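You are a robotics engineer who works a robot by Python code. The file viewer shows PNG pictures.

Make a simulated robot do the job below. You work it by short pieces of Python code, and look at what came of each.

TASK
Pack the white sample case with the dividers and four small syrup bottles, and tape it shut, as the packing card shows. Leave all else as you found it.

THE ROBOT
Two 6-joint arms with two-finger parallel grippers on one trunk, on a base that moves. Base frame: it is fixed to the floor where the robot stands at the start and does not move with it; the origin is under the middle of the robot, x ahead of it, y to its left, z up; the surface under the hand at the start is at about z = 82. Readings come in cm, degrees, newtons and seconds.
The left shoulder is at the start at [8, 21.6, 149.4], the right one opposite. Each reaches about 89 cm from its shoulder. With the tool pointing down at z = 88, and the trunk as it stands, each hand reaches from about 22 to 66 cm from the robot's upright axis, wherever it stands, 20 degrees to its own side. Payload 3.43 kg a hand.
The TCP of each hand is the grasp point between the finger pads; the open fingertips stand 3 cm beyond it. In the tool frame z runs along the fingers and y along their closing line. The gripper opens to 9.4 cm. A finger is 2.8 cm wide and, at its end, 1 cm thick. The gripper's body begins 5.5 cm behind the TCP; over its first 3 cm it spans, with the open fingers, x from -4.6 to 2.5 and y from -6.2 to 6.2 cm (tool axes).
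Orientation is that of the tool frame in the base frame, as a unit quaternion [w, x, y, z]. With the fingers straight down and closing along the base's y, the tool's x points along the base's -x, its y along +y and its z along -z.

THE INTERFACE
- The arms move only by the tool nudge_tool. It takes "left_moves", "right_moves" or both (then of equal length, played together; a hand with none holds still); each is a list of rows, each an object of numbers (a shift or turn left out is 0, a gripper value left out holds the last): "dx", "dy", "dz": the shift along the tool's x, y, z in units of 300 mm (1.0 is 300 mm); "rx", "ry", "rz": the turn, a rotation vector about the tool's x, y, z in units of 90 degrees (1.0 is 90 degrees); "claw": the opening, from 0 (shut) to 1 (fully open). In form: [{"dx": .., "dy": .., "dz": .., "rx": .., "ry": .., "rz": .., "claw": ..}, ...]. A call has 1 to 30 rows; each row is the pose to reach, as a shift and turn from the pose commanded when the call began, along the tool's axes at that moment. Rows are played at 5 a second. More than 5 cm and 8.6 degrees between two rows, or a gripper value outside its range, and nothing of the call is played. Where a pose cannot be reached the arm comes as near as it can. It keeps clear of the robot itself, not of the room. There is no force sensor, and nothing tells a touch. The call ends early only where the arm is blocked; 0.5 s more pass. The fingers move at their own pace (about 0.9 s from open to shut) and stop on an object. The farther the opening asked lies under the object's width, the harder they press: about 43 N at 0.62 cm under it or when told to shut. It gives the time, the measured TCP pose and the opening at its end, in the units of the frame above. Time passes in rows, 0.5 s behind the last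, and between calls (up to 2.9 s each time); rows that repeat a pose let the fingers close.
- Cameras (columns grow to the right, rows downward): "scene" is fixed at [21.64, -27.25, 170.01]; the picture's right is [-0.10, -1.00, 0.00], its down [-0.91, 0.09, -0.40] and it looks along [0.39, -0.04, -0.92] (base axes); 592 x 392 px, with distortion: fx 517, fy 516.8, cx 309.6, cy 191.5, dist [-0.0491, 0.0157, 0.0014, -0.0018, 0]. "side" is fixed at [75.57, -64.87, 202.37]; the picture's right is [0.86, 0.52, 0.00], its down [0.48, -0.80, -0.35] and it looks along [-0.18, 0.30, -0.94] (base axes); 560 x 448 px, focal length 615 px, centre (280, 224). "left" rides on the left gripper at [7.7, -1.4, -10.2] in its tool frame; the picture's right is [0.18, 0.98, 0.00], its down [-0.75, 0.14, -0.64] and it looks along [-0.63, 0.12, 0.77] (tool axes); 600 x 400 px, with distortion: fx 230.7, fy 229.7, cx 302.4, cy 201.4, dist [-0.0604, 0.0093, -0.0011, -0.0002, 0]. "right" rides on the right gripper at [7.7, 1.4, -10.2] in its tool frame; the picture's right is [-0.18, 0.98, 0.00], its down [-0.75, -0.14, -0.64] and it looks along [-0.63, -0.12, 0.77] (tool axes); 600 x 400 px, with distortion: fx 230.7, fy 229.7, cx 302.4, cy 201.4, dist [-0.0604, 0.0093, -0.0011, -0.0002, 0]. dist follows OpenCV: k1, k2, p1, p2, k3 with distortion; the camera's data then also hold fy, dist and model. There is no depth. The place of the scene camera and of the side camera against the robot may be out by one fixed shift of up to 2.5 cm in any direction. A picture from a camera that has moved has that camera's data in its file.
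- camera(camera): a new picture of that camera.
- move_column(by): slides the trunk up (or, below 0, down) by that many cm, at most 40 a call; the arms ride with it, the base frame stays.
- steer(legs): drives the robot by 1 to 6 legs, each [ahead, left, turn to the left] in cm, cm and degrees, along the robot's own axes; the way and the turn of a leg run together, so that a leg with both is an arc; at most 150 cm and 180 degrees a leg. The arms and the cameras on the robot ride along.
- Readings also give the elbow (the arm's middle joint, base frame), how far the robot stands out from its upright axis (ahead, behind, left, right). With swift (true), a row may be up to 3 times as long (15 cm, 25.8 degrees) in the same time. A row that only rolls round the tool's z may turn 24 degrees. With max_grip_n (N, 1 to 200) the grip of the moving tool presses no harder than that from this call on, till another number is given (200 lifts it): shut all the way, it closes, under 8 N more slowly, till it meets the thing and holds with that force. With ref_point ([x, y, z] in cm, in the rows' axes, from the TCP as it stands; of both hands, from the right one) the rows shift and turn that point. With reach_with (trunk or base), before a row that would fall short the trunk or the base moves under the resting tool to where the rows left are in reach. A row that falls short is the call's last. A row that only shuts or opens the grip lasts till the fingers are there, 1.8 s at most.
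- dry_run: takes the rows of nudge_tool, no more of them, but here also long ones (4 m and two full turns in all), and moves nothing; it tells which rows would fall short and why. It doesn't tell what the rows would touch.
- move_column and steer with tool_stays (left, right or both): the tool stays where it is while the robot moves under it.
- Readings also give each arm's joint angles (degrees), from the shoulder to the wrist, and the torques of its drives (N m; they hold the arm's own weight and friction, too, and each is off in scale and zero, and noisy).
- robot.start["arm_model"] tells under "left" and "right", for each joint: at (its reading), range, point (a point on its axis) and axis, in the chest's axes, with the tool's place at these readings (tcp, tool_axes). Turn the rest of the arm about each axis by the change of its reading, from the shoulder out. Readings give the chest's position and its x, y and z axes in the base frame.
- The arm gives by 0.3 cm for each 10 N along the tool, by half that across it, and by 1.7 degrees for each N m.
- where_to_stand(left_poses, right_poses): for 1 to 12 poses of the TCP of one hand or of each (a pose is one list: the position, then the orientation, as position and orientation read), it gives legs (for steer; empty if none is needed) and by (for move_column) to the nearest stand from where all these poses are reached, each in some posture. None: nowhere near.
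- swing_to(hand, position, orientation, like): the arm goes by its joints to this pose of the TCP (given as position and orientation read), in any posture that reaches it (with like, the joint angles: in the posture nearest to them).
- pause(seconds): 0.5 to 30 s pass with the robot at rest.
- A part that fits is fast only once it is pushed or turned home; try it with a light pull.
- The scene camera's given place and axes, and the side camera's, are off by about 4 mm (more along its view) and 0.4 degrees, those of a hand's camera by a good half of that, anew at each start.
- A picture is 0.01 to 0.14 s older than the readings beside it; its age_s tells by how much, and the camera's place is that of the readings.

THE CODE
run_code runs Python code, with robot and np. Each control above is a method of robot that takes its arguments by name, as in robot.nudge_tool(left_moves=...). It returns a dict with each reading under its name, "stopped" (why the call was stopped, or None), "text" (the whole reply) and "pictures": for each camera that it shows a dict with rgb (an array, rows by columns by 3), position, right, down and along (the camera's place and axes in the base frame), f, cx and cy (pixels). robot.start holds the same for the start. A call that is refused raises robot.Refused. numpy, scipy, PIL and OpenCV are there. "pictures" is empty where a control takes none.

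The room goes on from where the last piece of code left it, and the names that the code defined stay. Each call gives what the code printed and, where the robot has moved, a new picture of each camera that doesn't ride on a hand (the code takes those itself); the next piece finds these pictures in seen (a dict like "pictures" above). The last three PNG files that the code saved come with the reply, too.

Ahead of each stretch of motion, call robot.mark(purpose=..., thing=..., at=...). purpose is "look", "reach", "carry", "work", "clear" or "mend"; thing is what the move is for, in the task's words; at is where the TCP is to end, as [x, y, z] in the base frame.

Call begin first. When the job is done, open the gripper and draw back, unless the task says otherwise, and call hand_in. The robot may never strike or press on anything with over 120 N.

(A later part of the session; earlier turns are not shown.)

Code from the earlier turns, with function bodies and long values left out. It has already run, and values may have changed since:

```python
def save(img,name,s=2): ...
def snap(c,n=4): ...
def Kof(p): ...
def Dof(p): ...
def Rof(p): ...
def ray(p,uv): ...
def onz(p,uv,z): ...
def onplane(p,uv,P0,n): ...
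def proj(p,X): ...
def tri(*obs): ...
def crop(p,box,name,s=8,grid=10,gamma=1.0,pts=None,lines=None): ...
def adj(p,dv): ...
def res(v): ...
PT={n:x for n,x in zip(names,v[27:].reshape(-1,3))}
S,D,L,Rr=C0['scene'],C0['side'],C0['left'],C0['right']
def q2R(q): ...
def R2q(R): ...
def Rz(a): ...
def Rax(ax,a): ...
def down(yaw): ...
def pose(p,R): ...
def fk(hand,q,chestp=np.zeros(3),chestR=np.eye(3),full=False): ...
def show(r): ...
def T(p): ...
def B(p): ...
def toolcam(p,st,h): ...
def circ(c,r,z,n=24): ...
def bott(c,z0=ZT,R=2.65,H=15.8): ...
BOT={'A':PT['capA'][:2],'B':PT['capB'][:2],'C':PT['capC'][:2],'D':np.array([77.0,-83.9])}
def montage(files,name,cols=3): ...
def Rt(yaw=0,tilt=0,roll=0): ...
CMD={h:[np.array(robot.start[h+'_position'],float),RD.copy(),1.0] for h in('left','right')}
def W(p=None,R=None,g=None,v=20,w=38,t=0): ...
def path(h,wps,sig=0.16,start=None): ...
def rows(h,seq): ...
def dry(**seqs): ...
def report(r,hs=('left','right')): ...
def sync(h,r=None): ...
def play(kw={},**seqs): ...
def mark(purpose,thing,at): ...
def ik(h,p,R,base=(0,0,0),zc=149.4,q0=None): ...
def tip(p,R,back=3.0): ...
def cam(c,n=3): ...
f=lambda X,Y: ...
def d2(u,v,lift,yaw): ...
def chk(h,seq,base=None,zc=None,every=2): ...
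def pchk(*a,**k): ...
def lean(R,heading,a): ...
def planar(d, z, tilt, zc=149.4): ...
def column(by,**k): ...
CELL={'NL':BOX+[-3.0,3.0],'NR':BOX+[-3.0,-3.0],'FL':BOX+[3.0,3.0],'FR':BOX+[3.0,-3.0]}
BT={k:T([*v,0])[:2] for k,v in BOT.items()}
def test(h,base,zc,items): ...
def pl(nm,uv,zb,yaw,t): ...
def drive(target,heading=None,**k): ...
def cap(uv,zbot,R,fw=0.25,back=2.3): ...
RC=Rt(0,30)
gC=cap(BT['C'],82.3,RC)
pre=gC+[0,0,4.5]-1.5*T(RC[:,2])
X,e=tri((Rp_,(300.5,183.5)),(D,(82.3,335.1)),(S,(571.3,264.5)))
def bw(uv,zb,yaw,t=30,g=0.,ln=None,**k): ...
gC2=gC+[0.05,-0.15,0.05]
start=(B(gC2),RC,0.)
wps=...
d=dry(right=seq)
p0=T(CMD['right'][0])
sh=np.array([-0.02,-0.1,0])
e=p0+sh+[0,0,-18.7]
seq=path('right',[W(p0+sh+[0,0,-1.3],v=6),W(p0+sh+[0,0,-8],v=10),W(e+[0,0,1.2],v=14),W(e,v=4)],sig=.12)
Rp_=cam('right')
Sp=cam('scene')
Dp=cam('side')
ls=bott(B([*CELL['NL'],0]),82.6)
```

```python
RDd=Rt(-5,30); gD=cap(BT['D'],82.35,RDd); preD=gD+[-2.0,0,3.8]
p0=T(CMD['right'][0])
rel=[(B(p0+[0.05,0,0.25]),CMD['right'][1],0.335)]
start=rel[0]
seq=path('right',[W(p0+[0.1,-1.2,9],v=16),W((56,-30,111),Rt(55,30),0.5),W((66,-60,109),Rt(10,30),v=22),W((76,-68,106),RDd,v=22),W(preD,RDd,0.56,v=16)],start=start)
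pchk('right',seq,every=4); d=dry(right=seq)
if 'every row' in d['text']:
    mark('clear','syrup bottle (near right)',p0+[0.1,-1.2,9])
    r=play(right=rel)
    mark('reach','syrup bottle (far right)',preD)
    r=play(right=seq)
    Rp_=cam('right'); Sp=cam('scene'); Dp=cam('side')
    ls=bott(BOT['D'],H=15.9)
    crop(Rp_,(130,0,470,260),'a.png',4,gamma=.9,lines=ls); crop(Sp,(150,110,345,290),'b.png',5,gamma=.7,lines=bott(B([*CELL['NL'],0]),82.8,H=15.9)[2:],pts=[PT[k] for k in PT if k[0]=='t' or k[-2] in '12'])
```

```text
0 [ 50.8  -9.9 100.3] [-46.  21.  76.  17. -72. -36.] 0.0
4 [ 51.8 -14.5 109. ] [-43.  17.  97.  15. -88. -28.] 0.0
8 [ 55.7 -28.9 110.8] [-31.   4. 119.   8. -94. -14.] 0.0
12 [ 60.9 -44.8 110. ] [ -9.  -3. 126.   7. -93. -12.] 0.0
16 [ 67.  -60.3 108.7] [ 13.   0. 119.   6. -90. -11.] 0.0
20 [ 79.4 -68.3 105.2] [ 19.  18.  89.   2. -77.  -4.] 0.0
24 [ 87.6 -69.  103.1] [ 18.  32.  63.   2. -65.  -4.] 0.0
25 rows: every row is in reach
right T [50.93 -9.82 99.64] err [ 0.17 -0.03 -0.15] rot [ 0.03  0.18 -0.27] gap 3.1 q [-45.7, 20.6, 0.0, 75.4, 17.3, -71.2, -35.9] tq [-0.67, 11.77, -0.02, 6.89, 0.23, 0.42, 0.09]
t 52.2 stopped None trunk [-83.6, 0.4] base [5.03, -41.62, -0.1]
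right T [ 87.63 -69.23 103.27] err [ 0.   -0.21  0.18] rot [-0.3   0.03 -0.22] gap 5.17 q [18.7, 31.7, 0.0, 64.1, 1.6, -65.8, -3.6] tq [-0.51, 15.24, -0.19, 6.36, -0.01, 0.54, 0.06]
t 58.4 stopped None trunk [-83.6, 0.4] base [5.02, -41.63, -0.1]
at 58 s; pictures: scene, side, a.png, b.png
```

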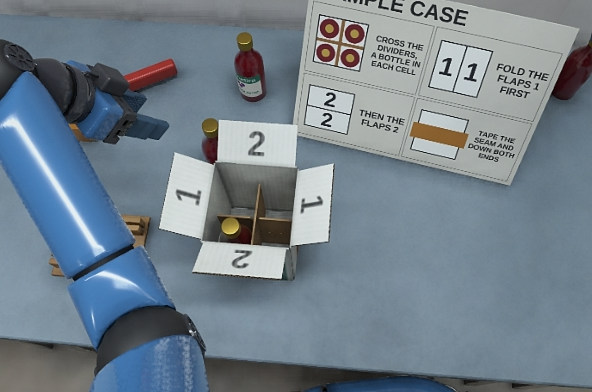

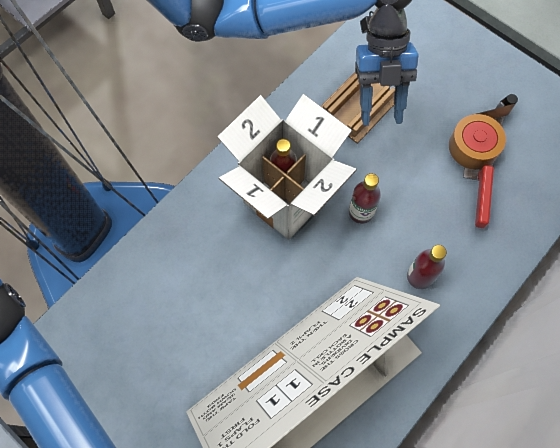

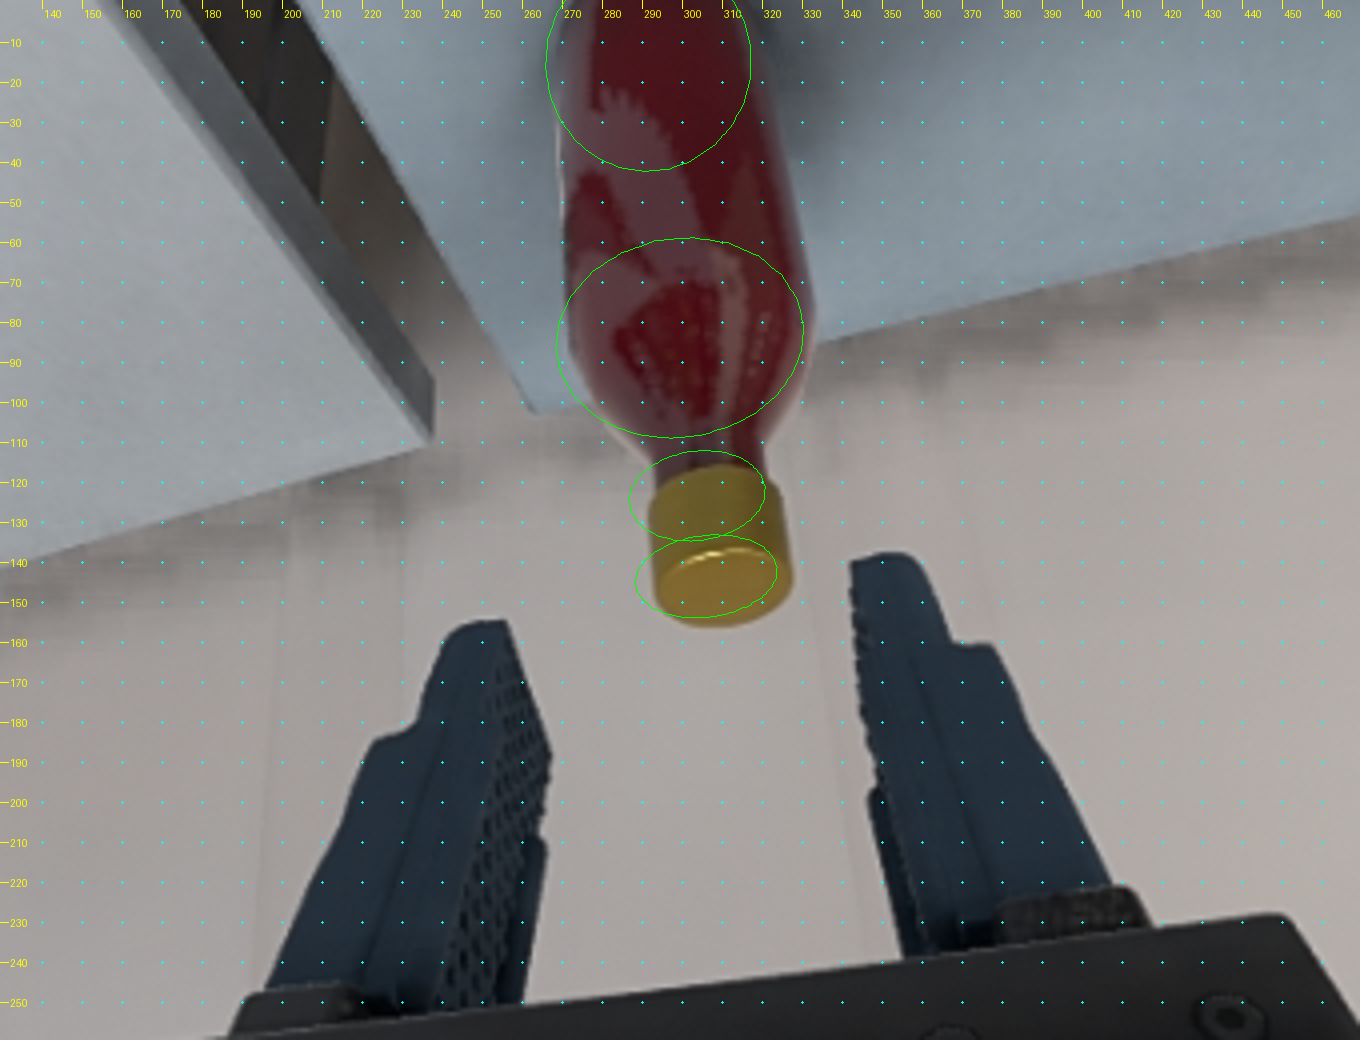

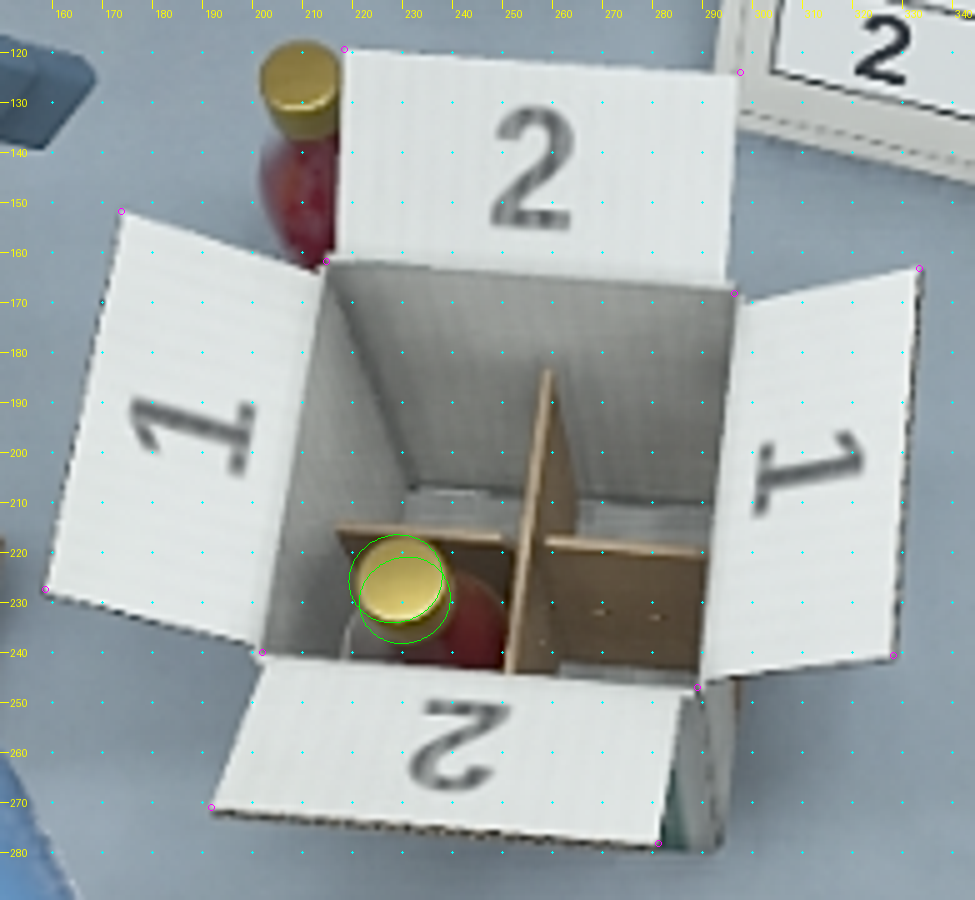

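```python
X=T(onz(Rp_,(310,146.3),98.25)); print(X); BT['D']=X[:2]
gD=cap(BT['D'],82.4,RDd)+[0,0.1,0]
seq0=path('right',[W(gD,v=8)],sig=.12)+[(B(gD),RDd,0.)]
start=(B(gD),RDd,0.)
FL=CELL['FL']+[0.05,-0.08]
wps=[W(gD+[-.5,0,3],v=10),bw((76,-67),92,0,v=22),bw((64,-58),98,15,v=22),bw((58,-30),105,62,v=22),bw((57,-18),105,86,v=18),bw(FL,103.3,90,v=14),bw(FL,101.3,90,v=7)]
seq=path('right',wps,start=start); pchk('right',seq,every=3); d=dry(right=seq0+seq)
if 'every row' in d['text']:
    mark('reach','syrup bottle (far right)',gD)
    r=play(right=seq0)
    mark('carry','syrup bottle (far right)',T(seq[-1][0]))
    r=play(right=seq)
    Rp_=cam('right'); Sp=cam('scene'); Dp=cam('side')
    ls=bott(B([*CELL['FL'],0]),101.3)
    crop(Rp_,(130,0,470,260),'a.png',3,gamma=.9,lines=ls); crop(Sp,(130,60,345,290),'b.png',4.5,gamma=.8,lines=ls); crop(Dp,(200,60,380,245),'c.png',5,gamma=.8,lines=ls)
```

```text
[ 90.81 -68.86  98.25]
0 [ 89.9 -68.7  99.7] [ 18.  38.  47.   2. -55.  -4.] 0.0
3 [ 85.2 -68.2 104.3] [ 19.  27.  74.   3. -71.  -5.] 0.0
6 [ 74.2 -66.  109.4] [ 19.  11. 106.   5. -88.  -9.] 0.0
9 [ 64.9 -59.3 114.1] [  13.    1.  129.    8. -101.  -13.] 0.0
12 [ 61.  -47.8 117.6] [  -3.    2.  135.   10. -109.  -14.] 0.0
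15 [ 58.6 -35.8 120.7] [ -19.   11.  131.   13. -114.  -16.] 0.0
18 [ 57.3 -24.8 121.9] [ -29.   21.  119.   18. -113.  -23.] 0.0
21 [ 56.9 -15.7 121.3] [ -36.   29.  102.   20. -107.  -31.] 0.0
24 [ 56.8  -9.8 119.2] [-40.  34.  90.  19. -99. -32.] 0.0
26 [ 56.8  -9.8 118.2] [-40.  33.  89.  19. -98. -33.] 0.0
33 rows: every row is in reach
right T [ 89.83 -68.74  99.41] err [-0.09 -0.06  0.07] rot [-0.39  0.28 -0.35] gap 2.63 q [18.0, 37.7, 0.0, 46.6, 1.3, -54.5, -3.1] tq [-0.44, 16.63, -0.14, 6.87, -0.08, 0.51, 0.07]
t 60.5 stopped None trunk [-83.6, 0.4] base [5.02, -41.63, -0.1]
right T [ 56.86  -9.8  118.22] err [ 0.08 -0.03 -0.02] rot [-0.22  0.1  -0.37] gap 2.59 q [-40.4, 33.4, 0.0, 89.0, 18.5, -98.1, -32.6] tq [-0.29, 16.97, -0.08, 7.44, 0.65, 0.69, 0.07]
t 67.1 stopped None trunk [-83.6, 0.4] base [5.02, -41.63, -0.1]
at 67 s; pictures: scene, side, a.png, b.png, c.png
```

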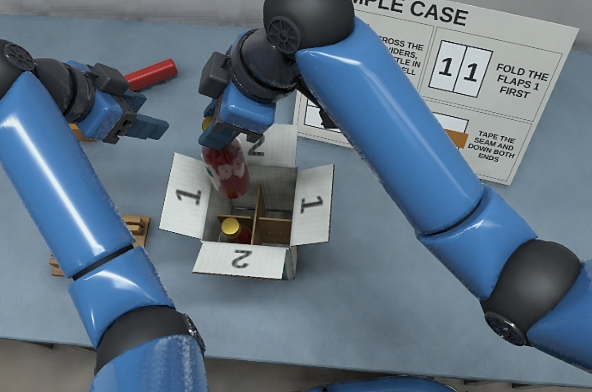

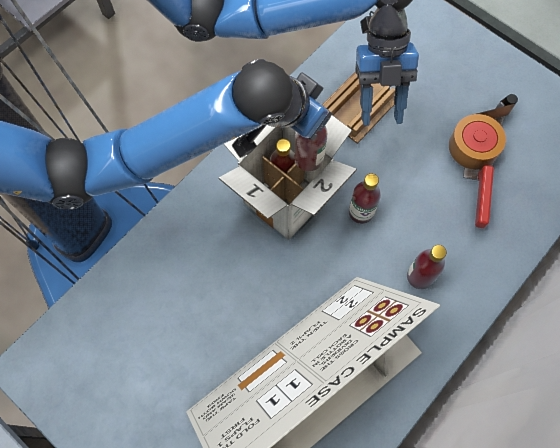

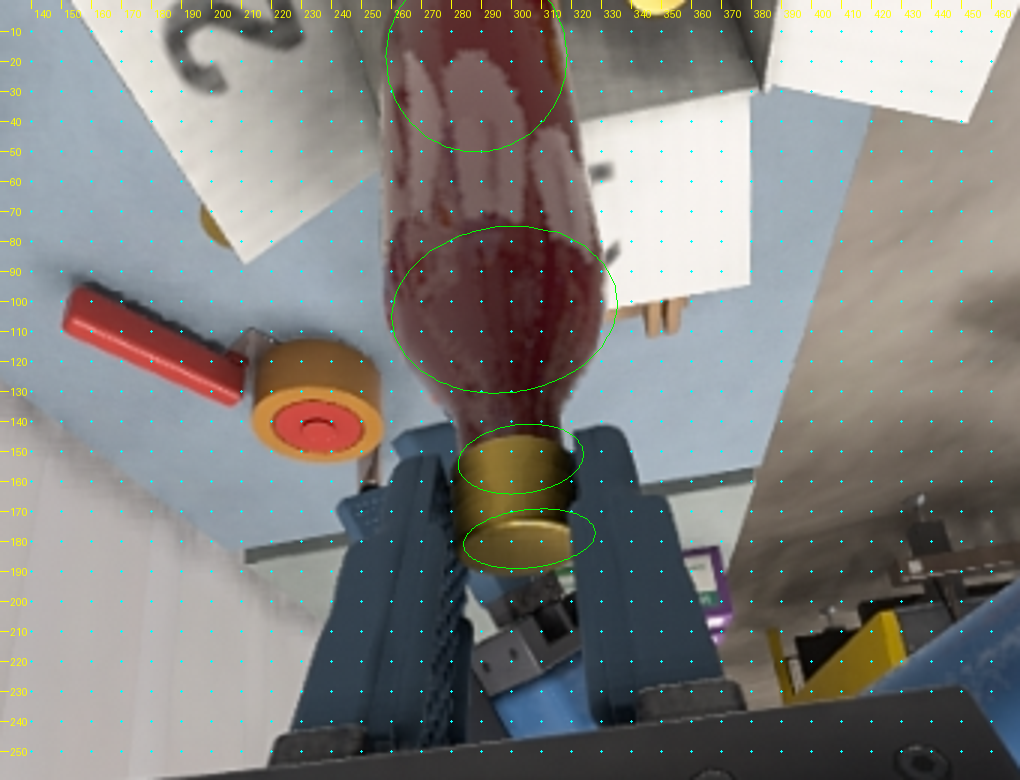

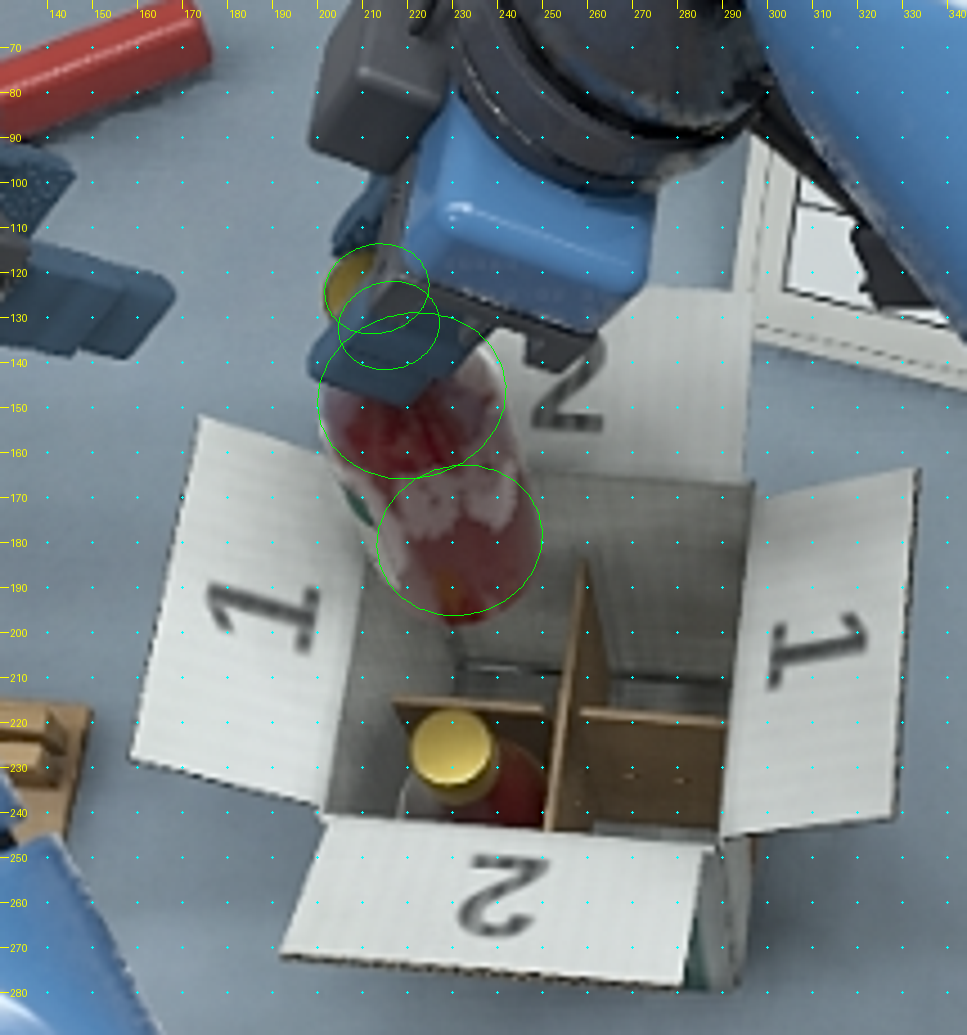

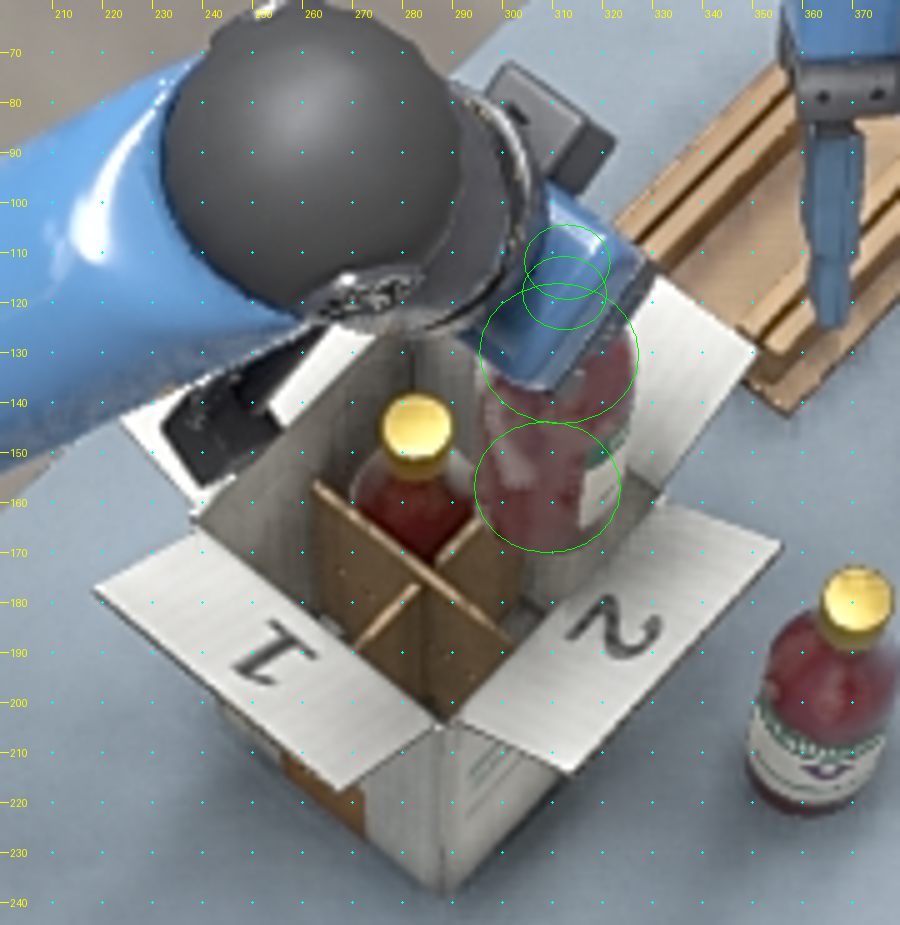

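```python
p0=T(CMD['right'][0]); sh=np.array([0.0,0.05,0]); e=p0+sh+[0,0,-18.42]
seq=path('right',[W(p0+sh+[0,0,-1.3],v=7),W(p0+sh+[0,0,-8],v=11),W(e+[0,0,1.2],v=15),W(e,v=4)],sig=.12)
mark('carry','syrup bottle (far right)',e)
r=play(right=seq)
Rp_=cam('right'); Sp=cam('scene')
FLP=[PT[k] for k in PT if k[0]=='t' or k[-2] in '12']
crop(Rp_,(130,0,470,260),'a.png',3,gamma=.7); crop(Sp,(130,100,345,290),'b.png',4,gamma=.8,pts=FLP)
RB=Rt(3,30); gB=cap(BT['B'],82.3,RB); preB=gB+[-2,0,3.8]
seqL=path('left',[W(preB,RB,0.55),W(gB,v=8)]); pchk('left',seqL,every=4); d=dry(left=seqL)
```

```text
right T [ 56.84  -9.79 100.03] err [ 0.06 -0.07  0.21] rot [-0.03 -0.06 -0.34] gap 2.59 q [-40.3, 27.7, 0.0, 65.0, 19.7, -69.8, -42.4] tq [0.0, 12.83, 0.1, 5.7, -0.07, 0.43, 0.06]
t 69.6 stopped None trunk [-83.6, 0.4] base [5.01, -41.63, -0.1]
0 [ 62.7   3.8 109.1] [  26.   23.   89.   31. -104.  -70.] 0.0
4 [ 73.3  -1.9 105.8] [ 12.  26.  77.  19. -80. -39.] 0.0
8 [ 82.8  -6.5 101.6] [  1.  40.  47.   5. -57.  -9.] 0.0
11 [84.  -6.5 99.2] [  0.  46.  30.   5. -47. -10.] 0.0
12 rows: every row is in reach
at 70 s; pictures: scene, side, a.png, b.png
```

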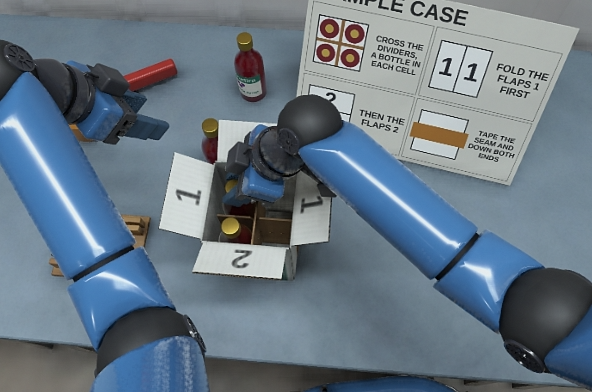

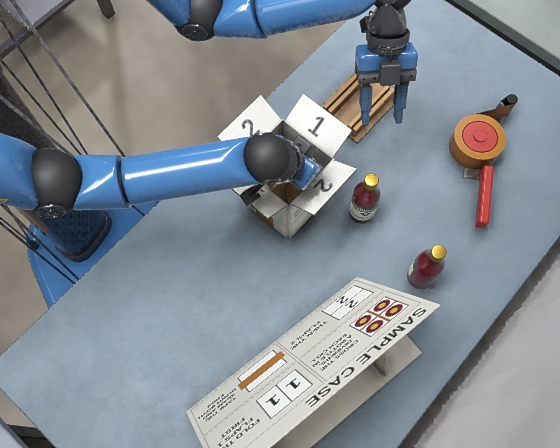

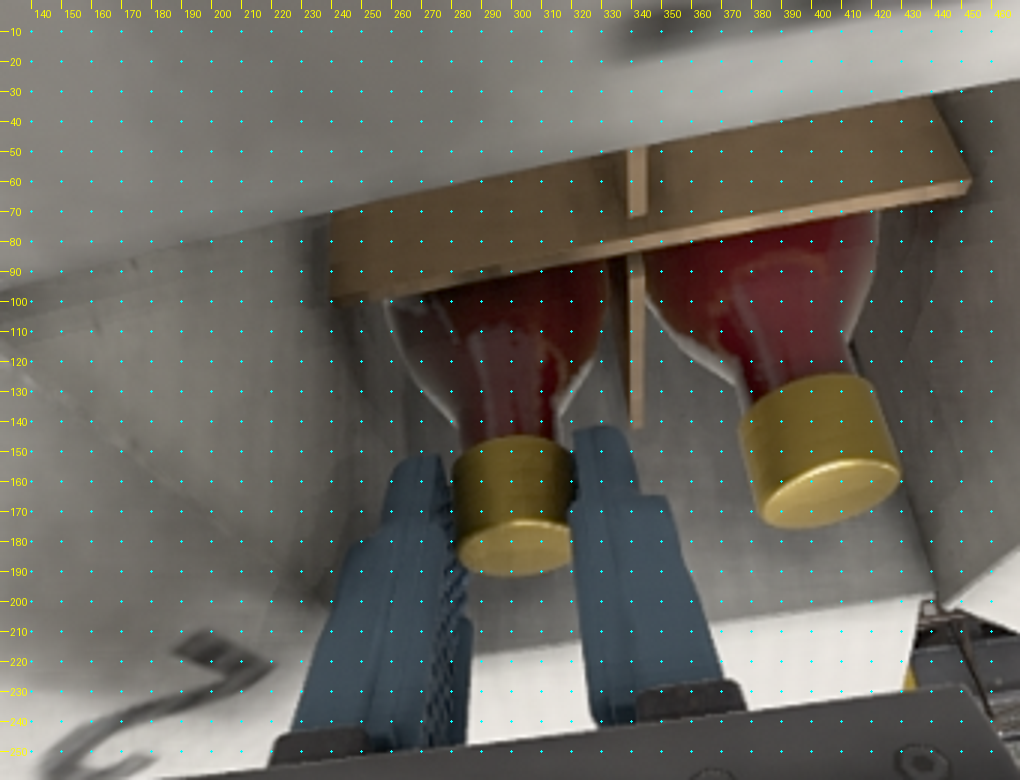

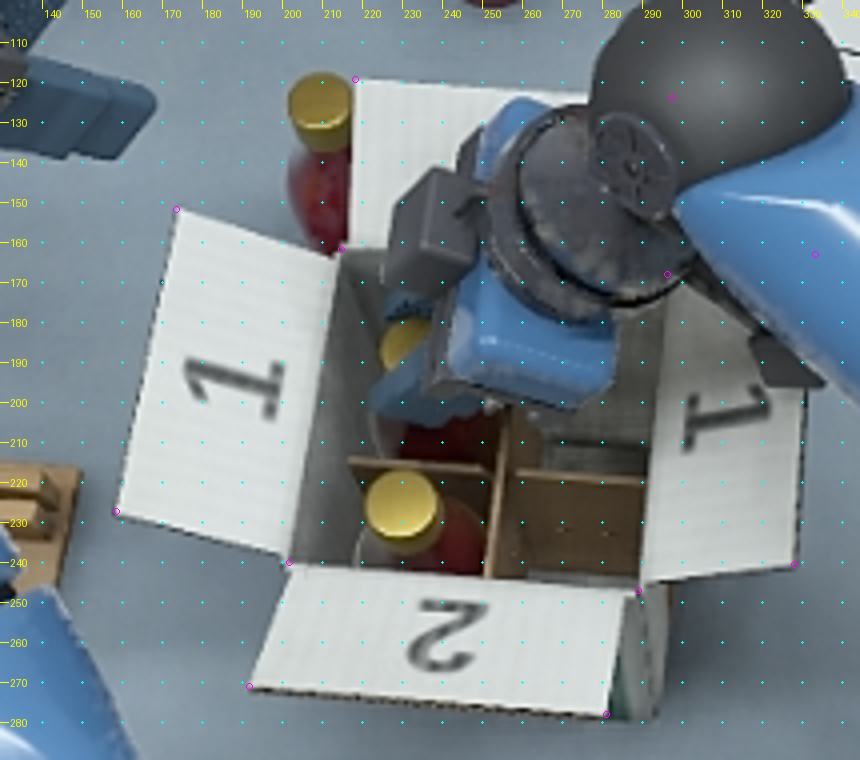

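```python
p0=T(CMD['right'][0])
rel=[(B(p0+[-0.03,0,0.1]),CMD['right'][1],0.335)]
parkR=np.array([57,-37,108.])
seqR=path('right',[W(p0+[0,-1.2,9],v=16),W(parkR,Rt(20,30),0.335)],start=rel[0])
hold=lambda h,n:[tuple(CMD[h])]*n
seqL2=hold('left',7)+seqL
d=dry(right=seqR,left=seqL2)
if 'every row' in d['text']:
    mark('clear','syrup bottle (far right)',parkR)
    r=play(right=rel)
    mark('reach','syrup bottle (far middle)',gB)
    r=play(right=seqR,left=seqL2)
    Lp=cam('left'); Sp=cam('scene'); Dp=cam('side')
    crop(Lp,(130,0,470,260),'a.png',3.5,gamma=.9,lines=bott(BOT['B'],H=15.9)); crop(Dp,(200,85,470,300),'b.png',4,gamma=.8,pts=FLP)
```

```text
19 rows: every row is in reach
right T [56.89 -9.67 99.93] err [0.14 0.05 0.01] rot [-0.06  0.11 -0.37] gap 3.11 q [-40.4, 27.5, 0.0, 65.0, 19.7, -69.6, -42.3] tq [-0.35, 13.83, -0.1, 6.6, 0.44, 0.29, -0.01]
t 70.5 stopped None trunk [-83.6, 0.4] base [5.02, -41.62, -0.1]
right T [ 56.96 -36.98 107.98] err [-0.04  0.02 -0.02] rot [-0.15 -0.07  0.04] gap 3.11 q [-29.6, -4.5, 0.0, 122.7, -9.7, -89.6, 17.2] tq [0.07, 5.11, -0.09, 6.14, -0.19, 0.47, 0.02]
left T [84.23 -6.51 99.39] err [ 0.2  -0.05  0.15] rot [-0.15  0.24 -0.42] gap 5.11 q [0.3, 46.3, 0.0, 30.3, 5.4, -47.2, -10.3] tq [-0.36, 23.12, -0.02, 6.09, 0.08, 0.24, -0.04]
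t 75.5 stopped None trunk [-83.6, 0.4] base [5.02, -41.63, -0.1]
at 76 s; pictures: scene, side, a.png, b.png
```

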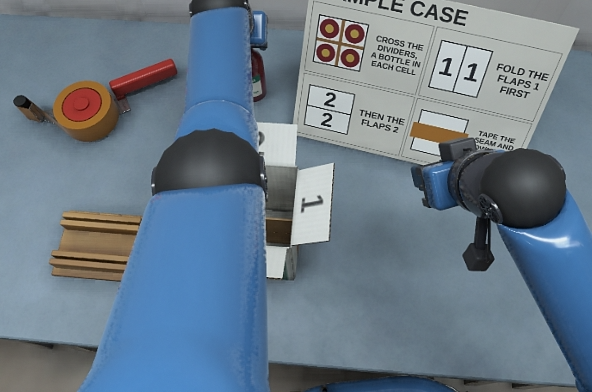

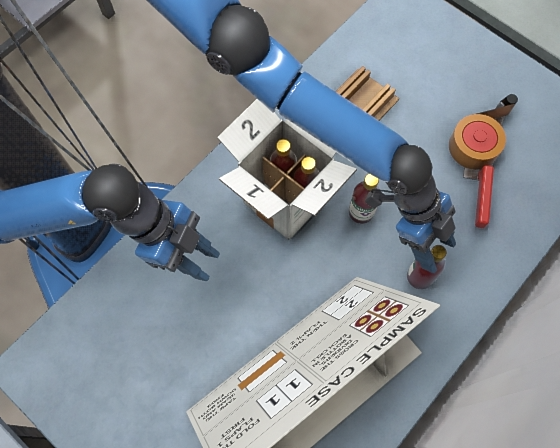

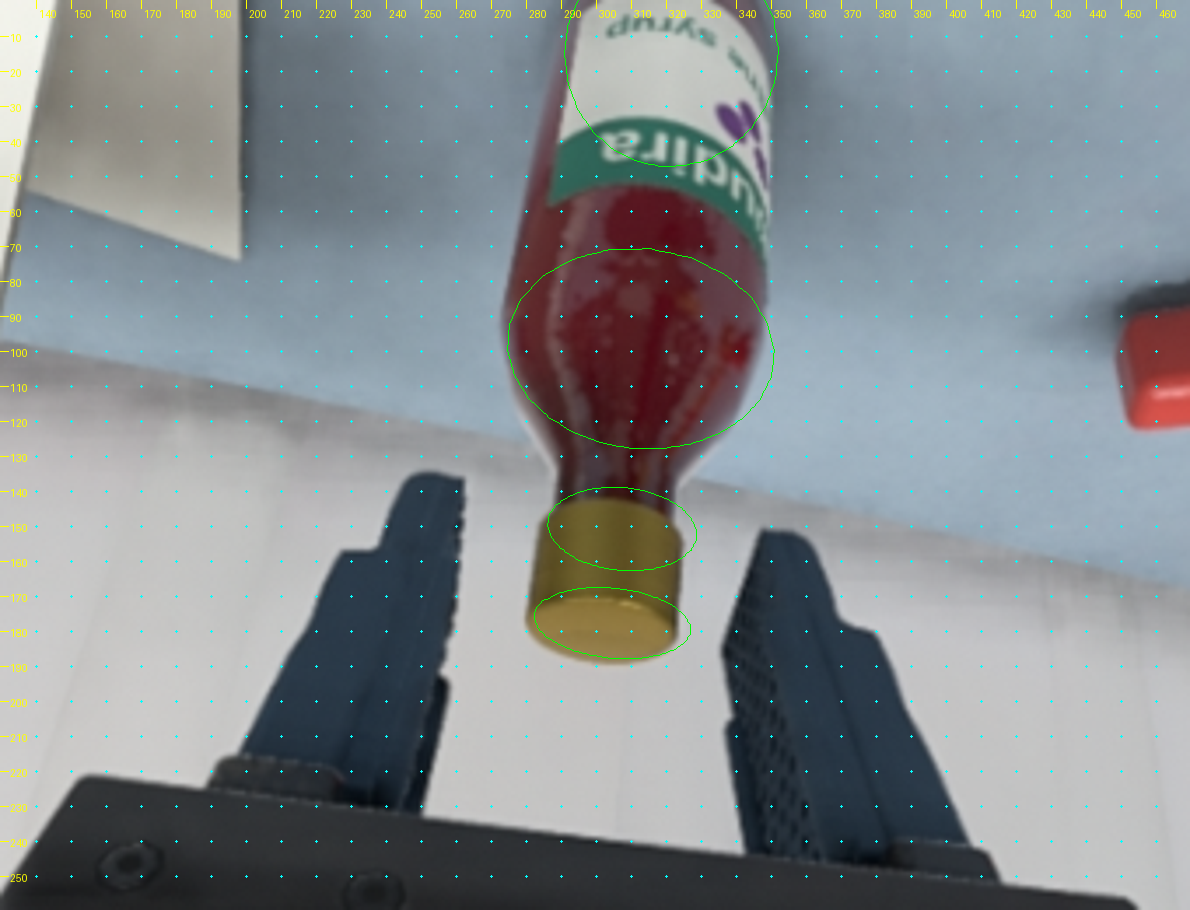

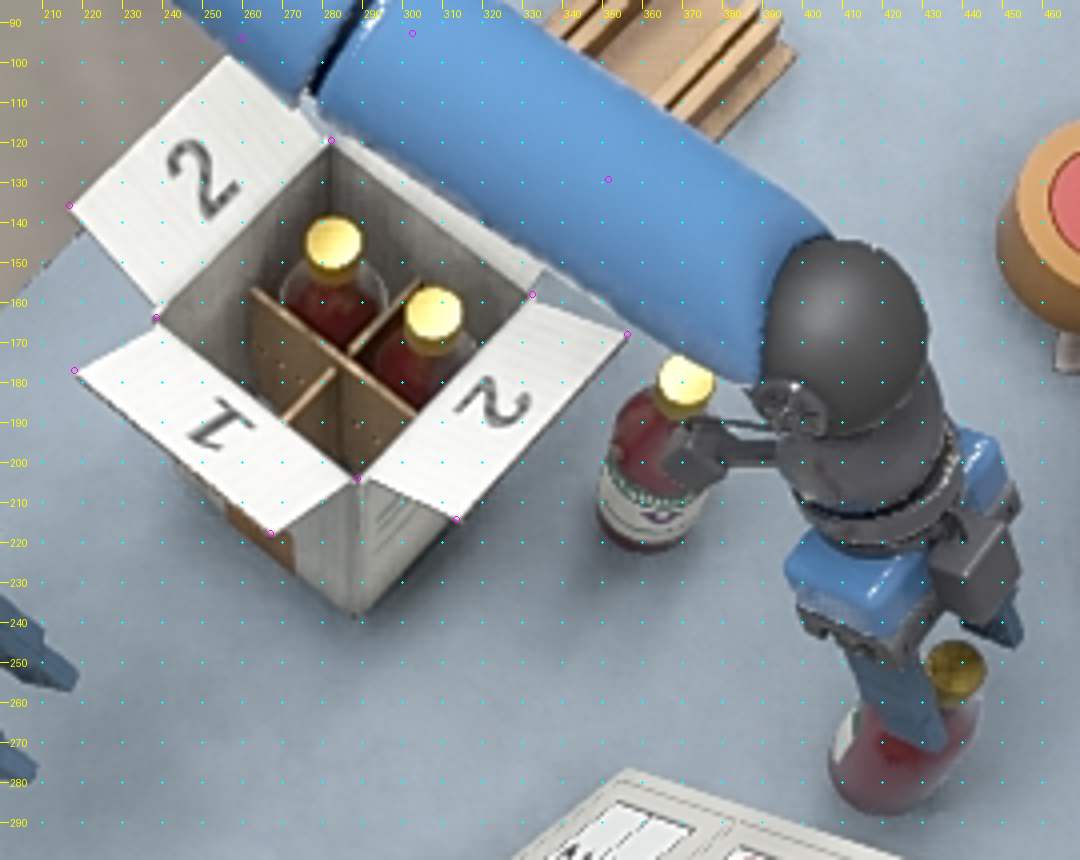

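```python
gB2=gB+[0,-0.07,0]
sB=(8.5,0,0)
test('left',sB,150.3,[pl('A',BT['A'],82.3,-90,30),pl('Aup',BT['A'],105,-60,30),pl('Bh',(74,-6),105,-20,30)]+[pl(k+str(z),CELL[k],z,-90,30) for k in('NR','FR') for z in(105,101,82.7)])
test('right',sB,150.3,[('park',parkR,Rt(20,30))])
seq=path('left',[W(gB2+[-.5,0,3],v=10),bw((74,-6),105,-20)],start=(B(gB2),RB,0.)); d=dry(left=seq)
if 'every row' in d['text']:
    mark('reach','syrup bottle (far middle)',gB2)
    r=play(left=[(B(gB2),RB,0.)])
    mark('carry','syrup bottle (far middle)',cap(CELL['FR'],101.3,Rt(-90,30)))
    r=play(left=seq)
    r=drive(sB[:2],tool_stays='both')
```

```text
A [67.4 -2.5 99.2] [-25.  39.  44.  30. -76. -80.] 0.0
  Aup [ 66.9  -2.6 121.9] [ -28.   36.   91.   20. -103.  -33.] 0.0
  Bh [ 73.2  -5.7 121.9] [-36.  43.  78.  -3. -91.   5.] 0.0
  NR105 [ 50.7 -13.9 121.9] [ -45.   29.  105.   27. -113.  -40.] 0.0
  NR101 [ 50.7 -13.9 117.9] [ -45.   25.  102.   26. -108.  -43.] 0.0
  NR82.7 [ 50.7 -13.9  99.6] [-45.  17.  80.  25. -80. -56.] 0.0
  FR105 [ 56.7 -13.9 121.9] [ -41.   36.   92.   27. -109.  -46.] 0.0
  FR101 [ 56.7 -13.9 117.9] [ -41.   33.   90.   26. -104.  -48.] 0.0
  FR82.7 [ 56.7 -13.9  99.6] [-41.  27.  66.  26. -78. -61.] 0.0
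  park [ 57. -37. 108.] [  47.    1.  117.   25. -100.  -49.] 0.0
10 rows: every row is in reach
left T [84.21 -6.56 99.34] err [ 0.18 -0.03  0.1 ] rot [-0.08  0.28 -0.27] gap 2.63 q [0.2, 46.1, 0.0, 30.8, 5.3, -47.4, -10.1] tq [-1.18, 23.71, 0.08, 6.48, 0.15, 0.41, -0.04]
t 77.7 stopped None trunk [-83.6, 0.4] base [5.02, -41.63, -0.1]
left T [ 73.19  -5.63 122.03] err [0.04 0.06 0.09] rot [0.02 0.25 0.11] gap 2.63 q [7.8, 33.4, 0.0, 96.7, 18.3, -104.9, -29.0] tq [-0.45, 22.75, 0.15, 6.79, 0.58, 0.62, -0.01]
t 80.2 stopped None trunk [-83.6, 0.4] base [5.02, -41.63, -0.1]
leg [3.4063048382222583, 40.13870237003812, 0.0]
left T [ 73.49  -6.46 122.03] err [ 0.34 -0.77  0.09] rot [0.07 0.25 0.36] gap 2.63 q [-36.1, 43.4, 0.0, 77.5, -3.1, -91.3, 5.3] tq [-0.23, 26.01, 0.06, 8.07, -0.09, 0.74, -0.06]
right T [ 57.29 -37.8  107.99] err [ 0.29 -0.8  -0.01] rot [ 0.08 -0.01  0.45] gap 3.11 q [47.2, 0.9, 0.0, 116.7, 25.3, -99.3, -49.0] tq [-0.46, 7.14, 0.02, 5.83, 0.43, 0.29, 0.01]
t 88.5 stopped None trunk [-83.6, 0.4] base [8.13, -2.52, 0.4]
chest [  8.58  -1.17 150.43] [1.0, 0.0046, -0.0008]
at 89 s; pictures: scene, side
```

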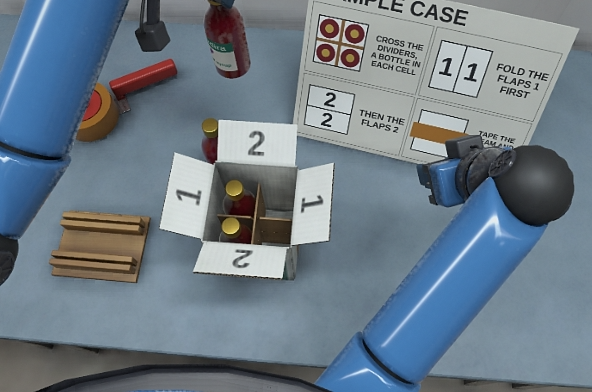

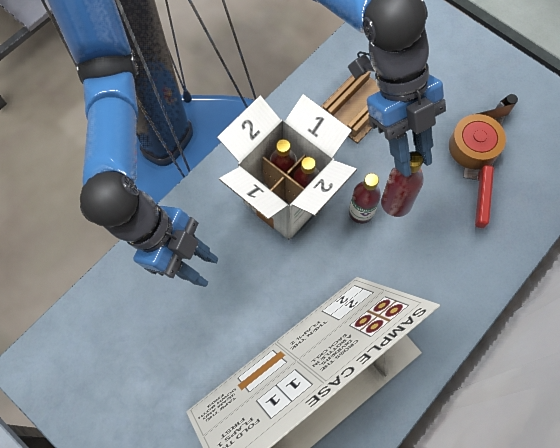

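```python
for h in CMD: sync(h)
NR=np.array([50.66,-14.85]); FR=np.array([56.8,-14.85])
seq=path('left',[bw((56,-12.5),105,-78),bw(NR,103.5,-90,v=14),bw(NR,101.3,-90,v=7)]); pchk('left',seq,every=4); d=dry(left=seq)
if 'every row' in d['text']:
    r=play(left=seq)
    Lp=cam('left'); Sp=cam('scene'); Dp=cam('side')
    ls=bott(B([*NR,0]),101.3)
    crop(Lp,(130,0,470,260),'a.png',3,gamma=.9,lines=ls); crop(Sp,(170,100,385,290),'b.png',4.5,gamma=.8,lines=ls); crop(Dp,(200,60,380,245),'c.png',5,gamma=.8,lines=ls)
```

```text
0 [ 73.1  -6.6 122. ] [-36.  43.  78.  -2. -91.   4.] 0.0
4 [ 65.   -8.9 122. ] [ -37.   35.   93.   11. -100.  -17.] 0.0
8 [ 55.8 -11.7 121.8] [ -40.   30.  103.   23. -110.  -36.] 0.0
12 [ 50.7 -14.  118.5] [ -44.   25.  104.   26. -109.  -43.] 0.0
13 [ 50.7 -13.9 118.2] [ -44.   25.  104.   26. -109.  -44.] 0.0
14 rows: every row is in reach
left T [ 50.65 -14.11 118.1 ] err [-0.01 -0.16 -0.14] rot [-0.01 -0.23  0.17] gap 2.63 q [-44.2, 24.7, 0.0, 103.7, 25.7, -108.6, -43.4] tq [-0.58, 20.12, 0.04, 7.06, 0.73, 0.5, -0.03]
t 91.6 stopped None trunk [-83.6, 0.4] base [8.13, -2.52, 0.4]
at 92 s; pictures: scene, side, a.png, b.png, c.png
```

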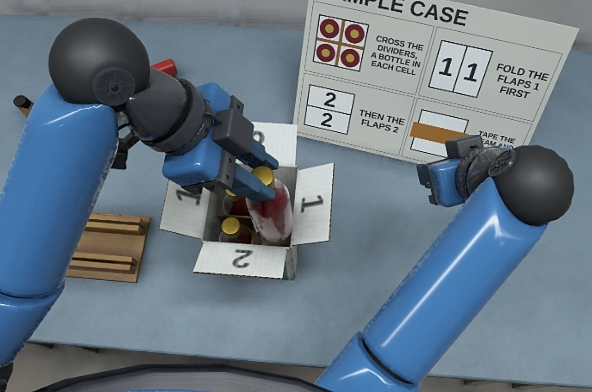

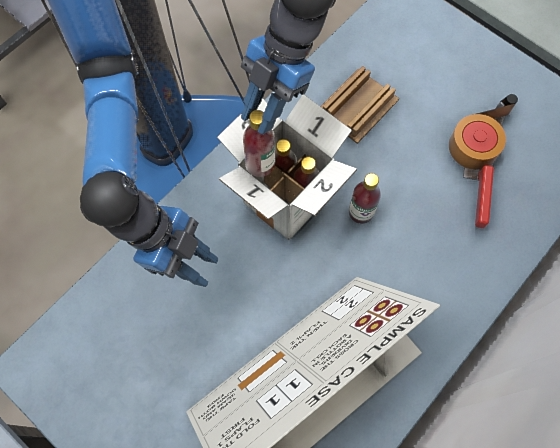

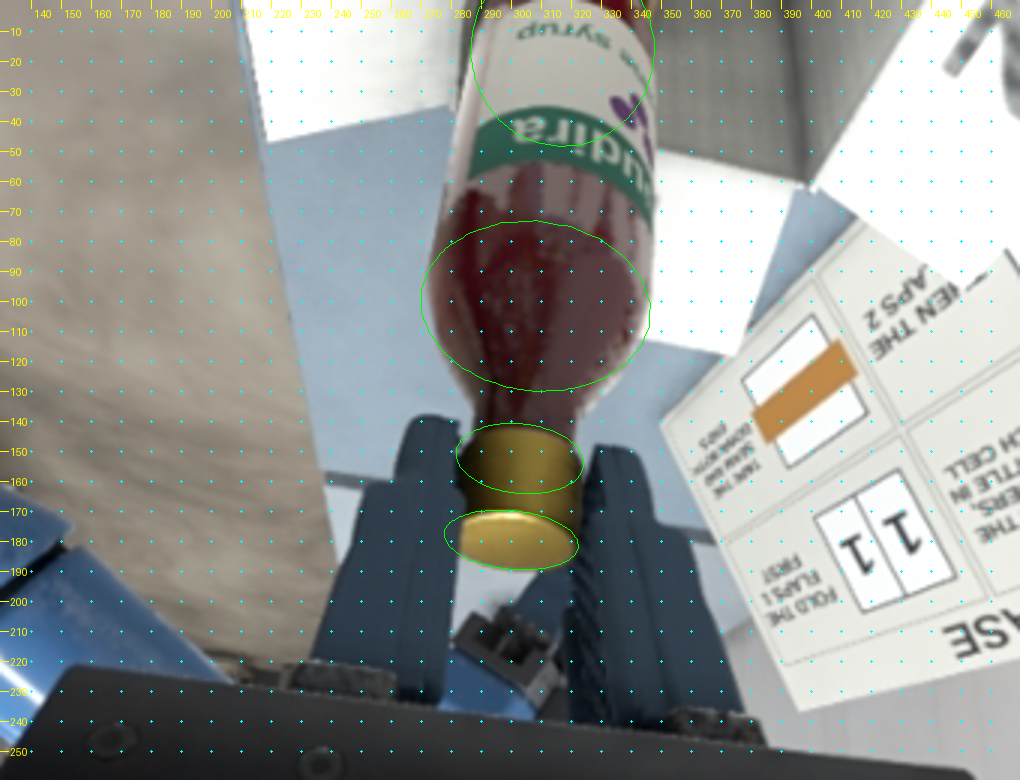

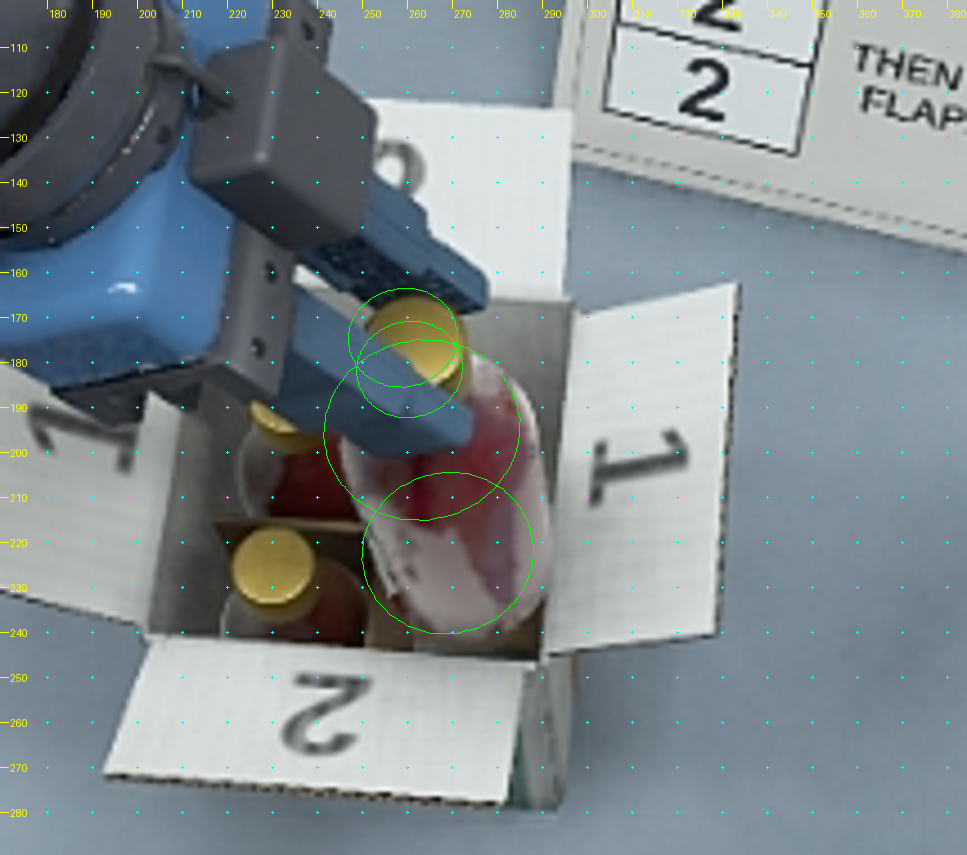

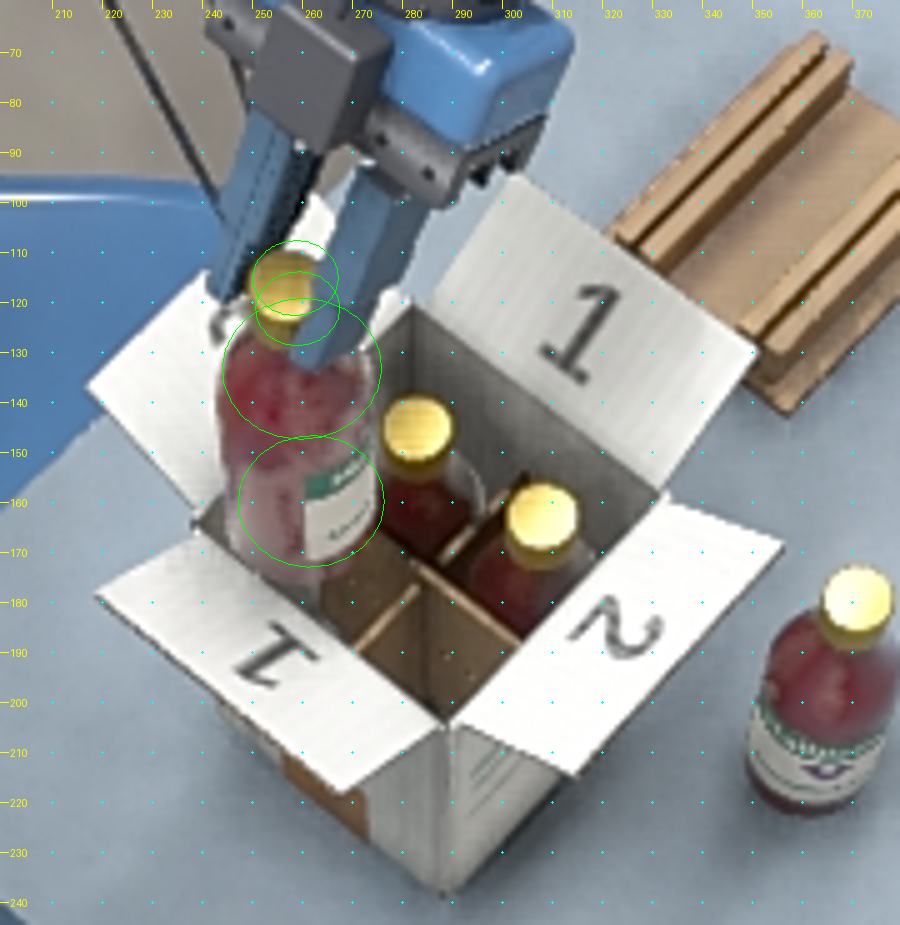

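```python
print('FR',T(onz(Lp,(398,61),100.45)),'NR',T(onz(Lp,(282,35),100.45)),'vs',T(PT['tFR']),T(PT['tNR']))
print('right1F',T(onz(Lp,(371.5,118),103.55)),T(PT['right1F']),'near2R',T(onz(Lp,(218.5,47.5),104.0)),T(PT['near2R']))
print('cap',T(tri((Sp,(262,175.5)),(Dp,(256,116.3)))[0]))
for dv,du in [(-.5,-.1)]:
    ls=bott(B([NR[0]+du,NR[1]+dv,0]),101.2,H=15.9)
    crop(Sp,(190,140,345,290),'b.png',6,gamma=.8,lines=ls,pts=FLP); crop(Dp,(200,85,365,245),'c.png',6,gamma=.8,lines=ls,pts=FLP)
crop(Lp,(190,0,470,160),'a.png',4.5,gamma=1.2,pts=FLP)
```

```text
FR [ 59.84 -17.48 100.45] NR [ 47.72 -17.58 100.45] vs [ 59.76 -17.84 100.4 ] [ 47.64 -17.89 100.39]
right1F [ 59.31 -22.98 103.55] [ 59.46 -23.18 103.49] near2R [ 42.45 -17.48 104.  ] [ 42.33 -17.5  104.02]
cap [ 50.52 -15.25 117.13]
at 92 s; pictures: b.png, c.png, a.png
```

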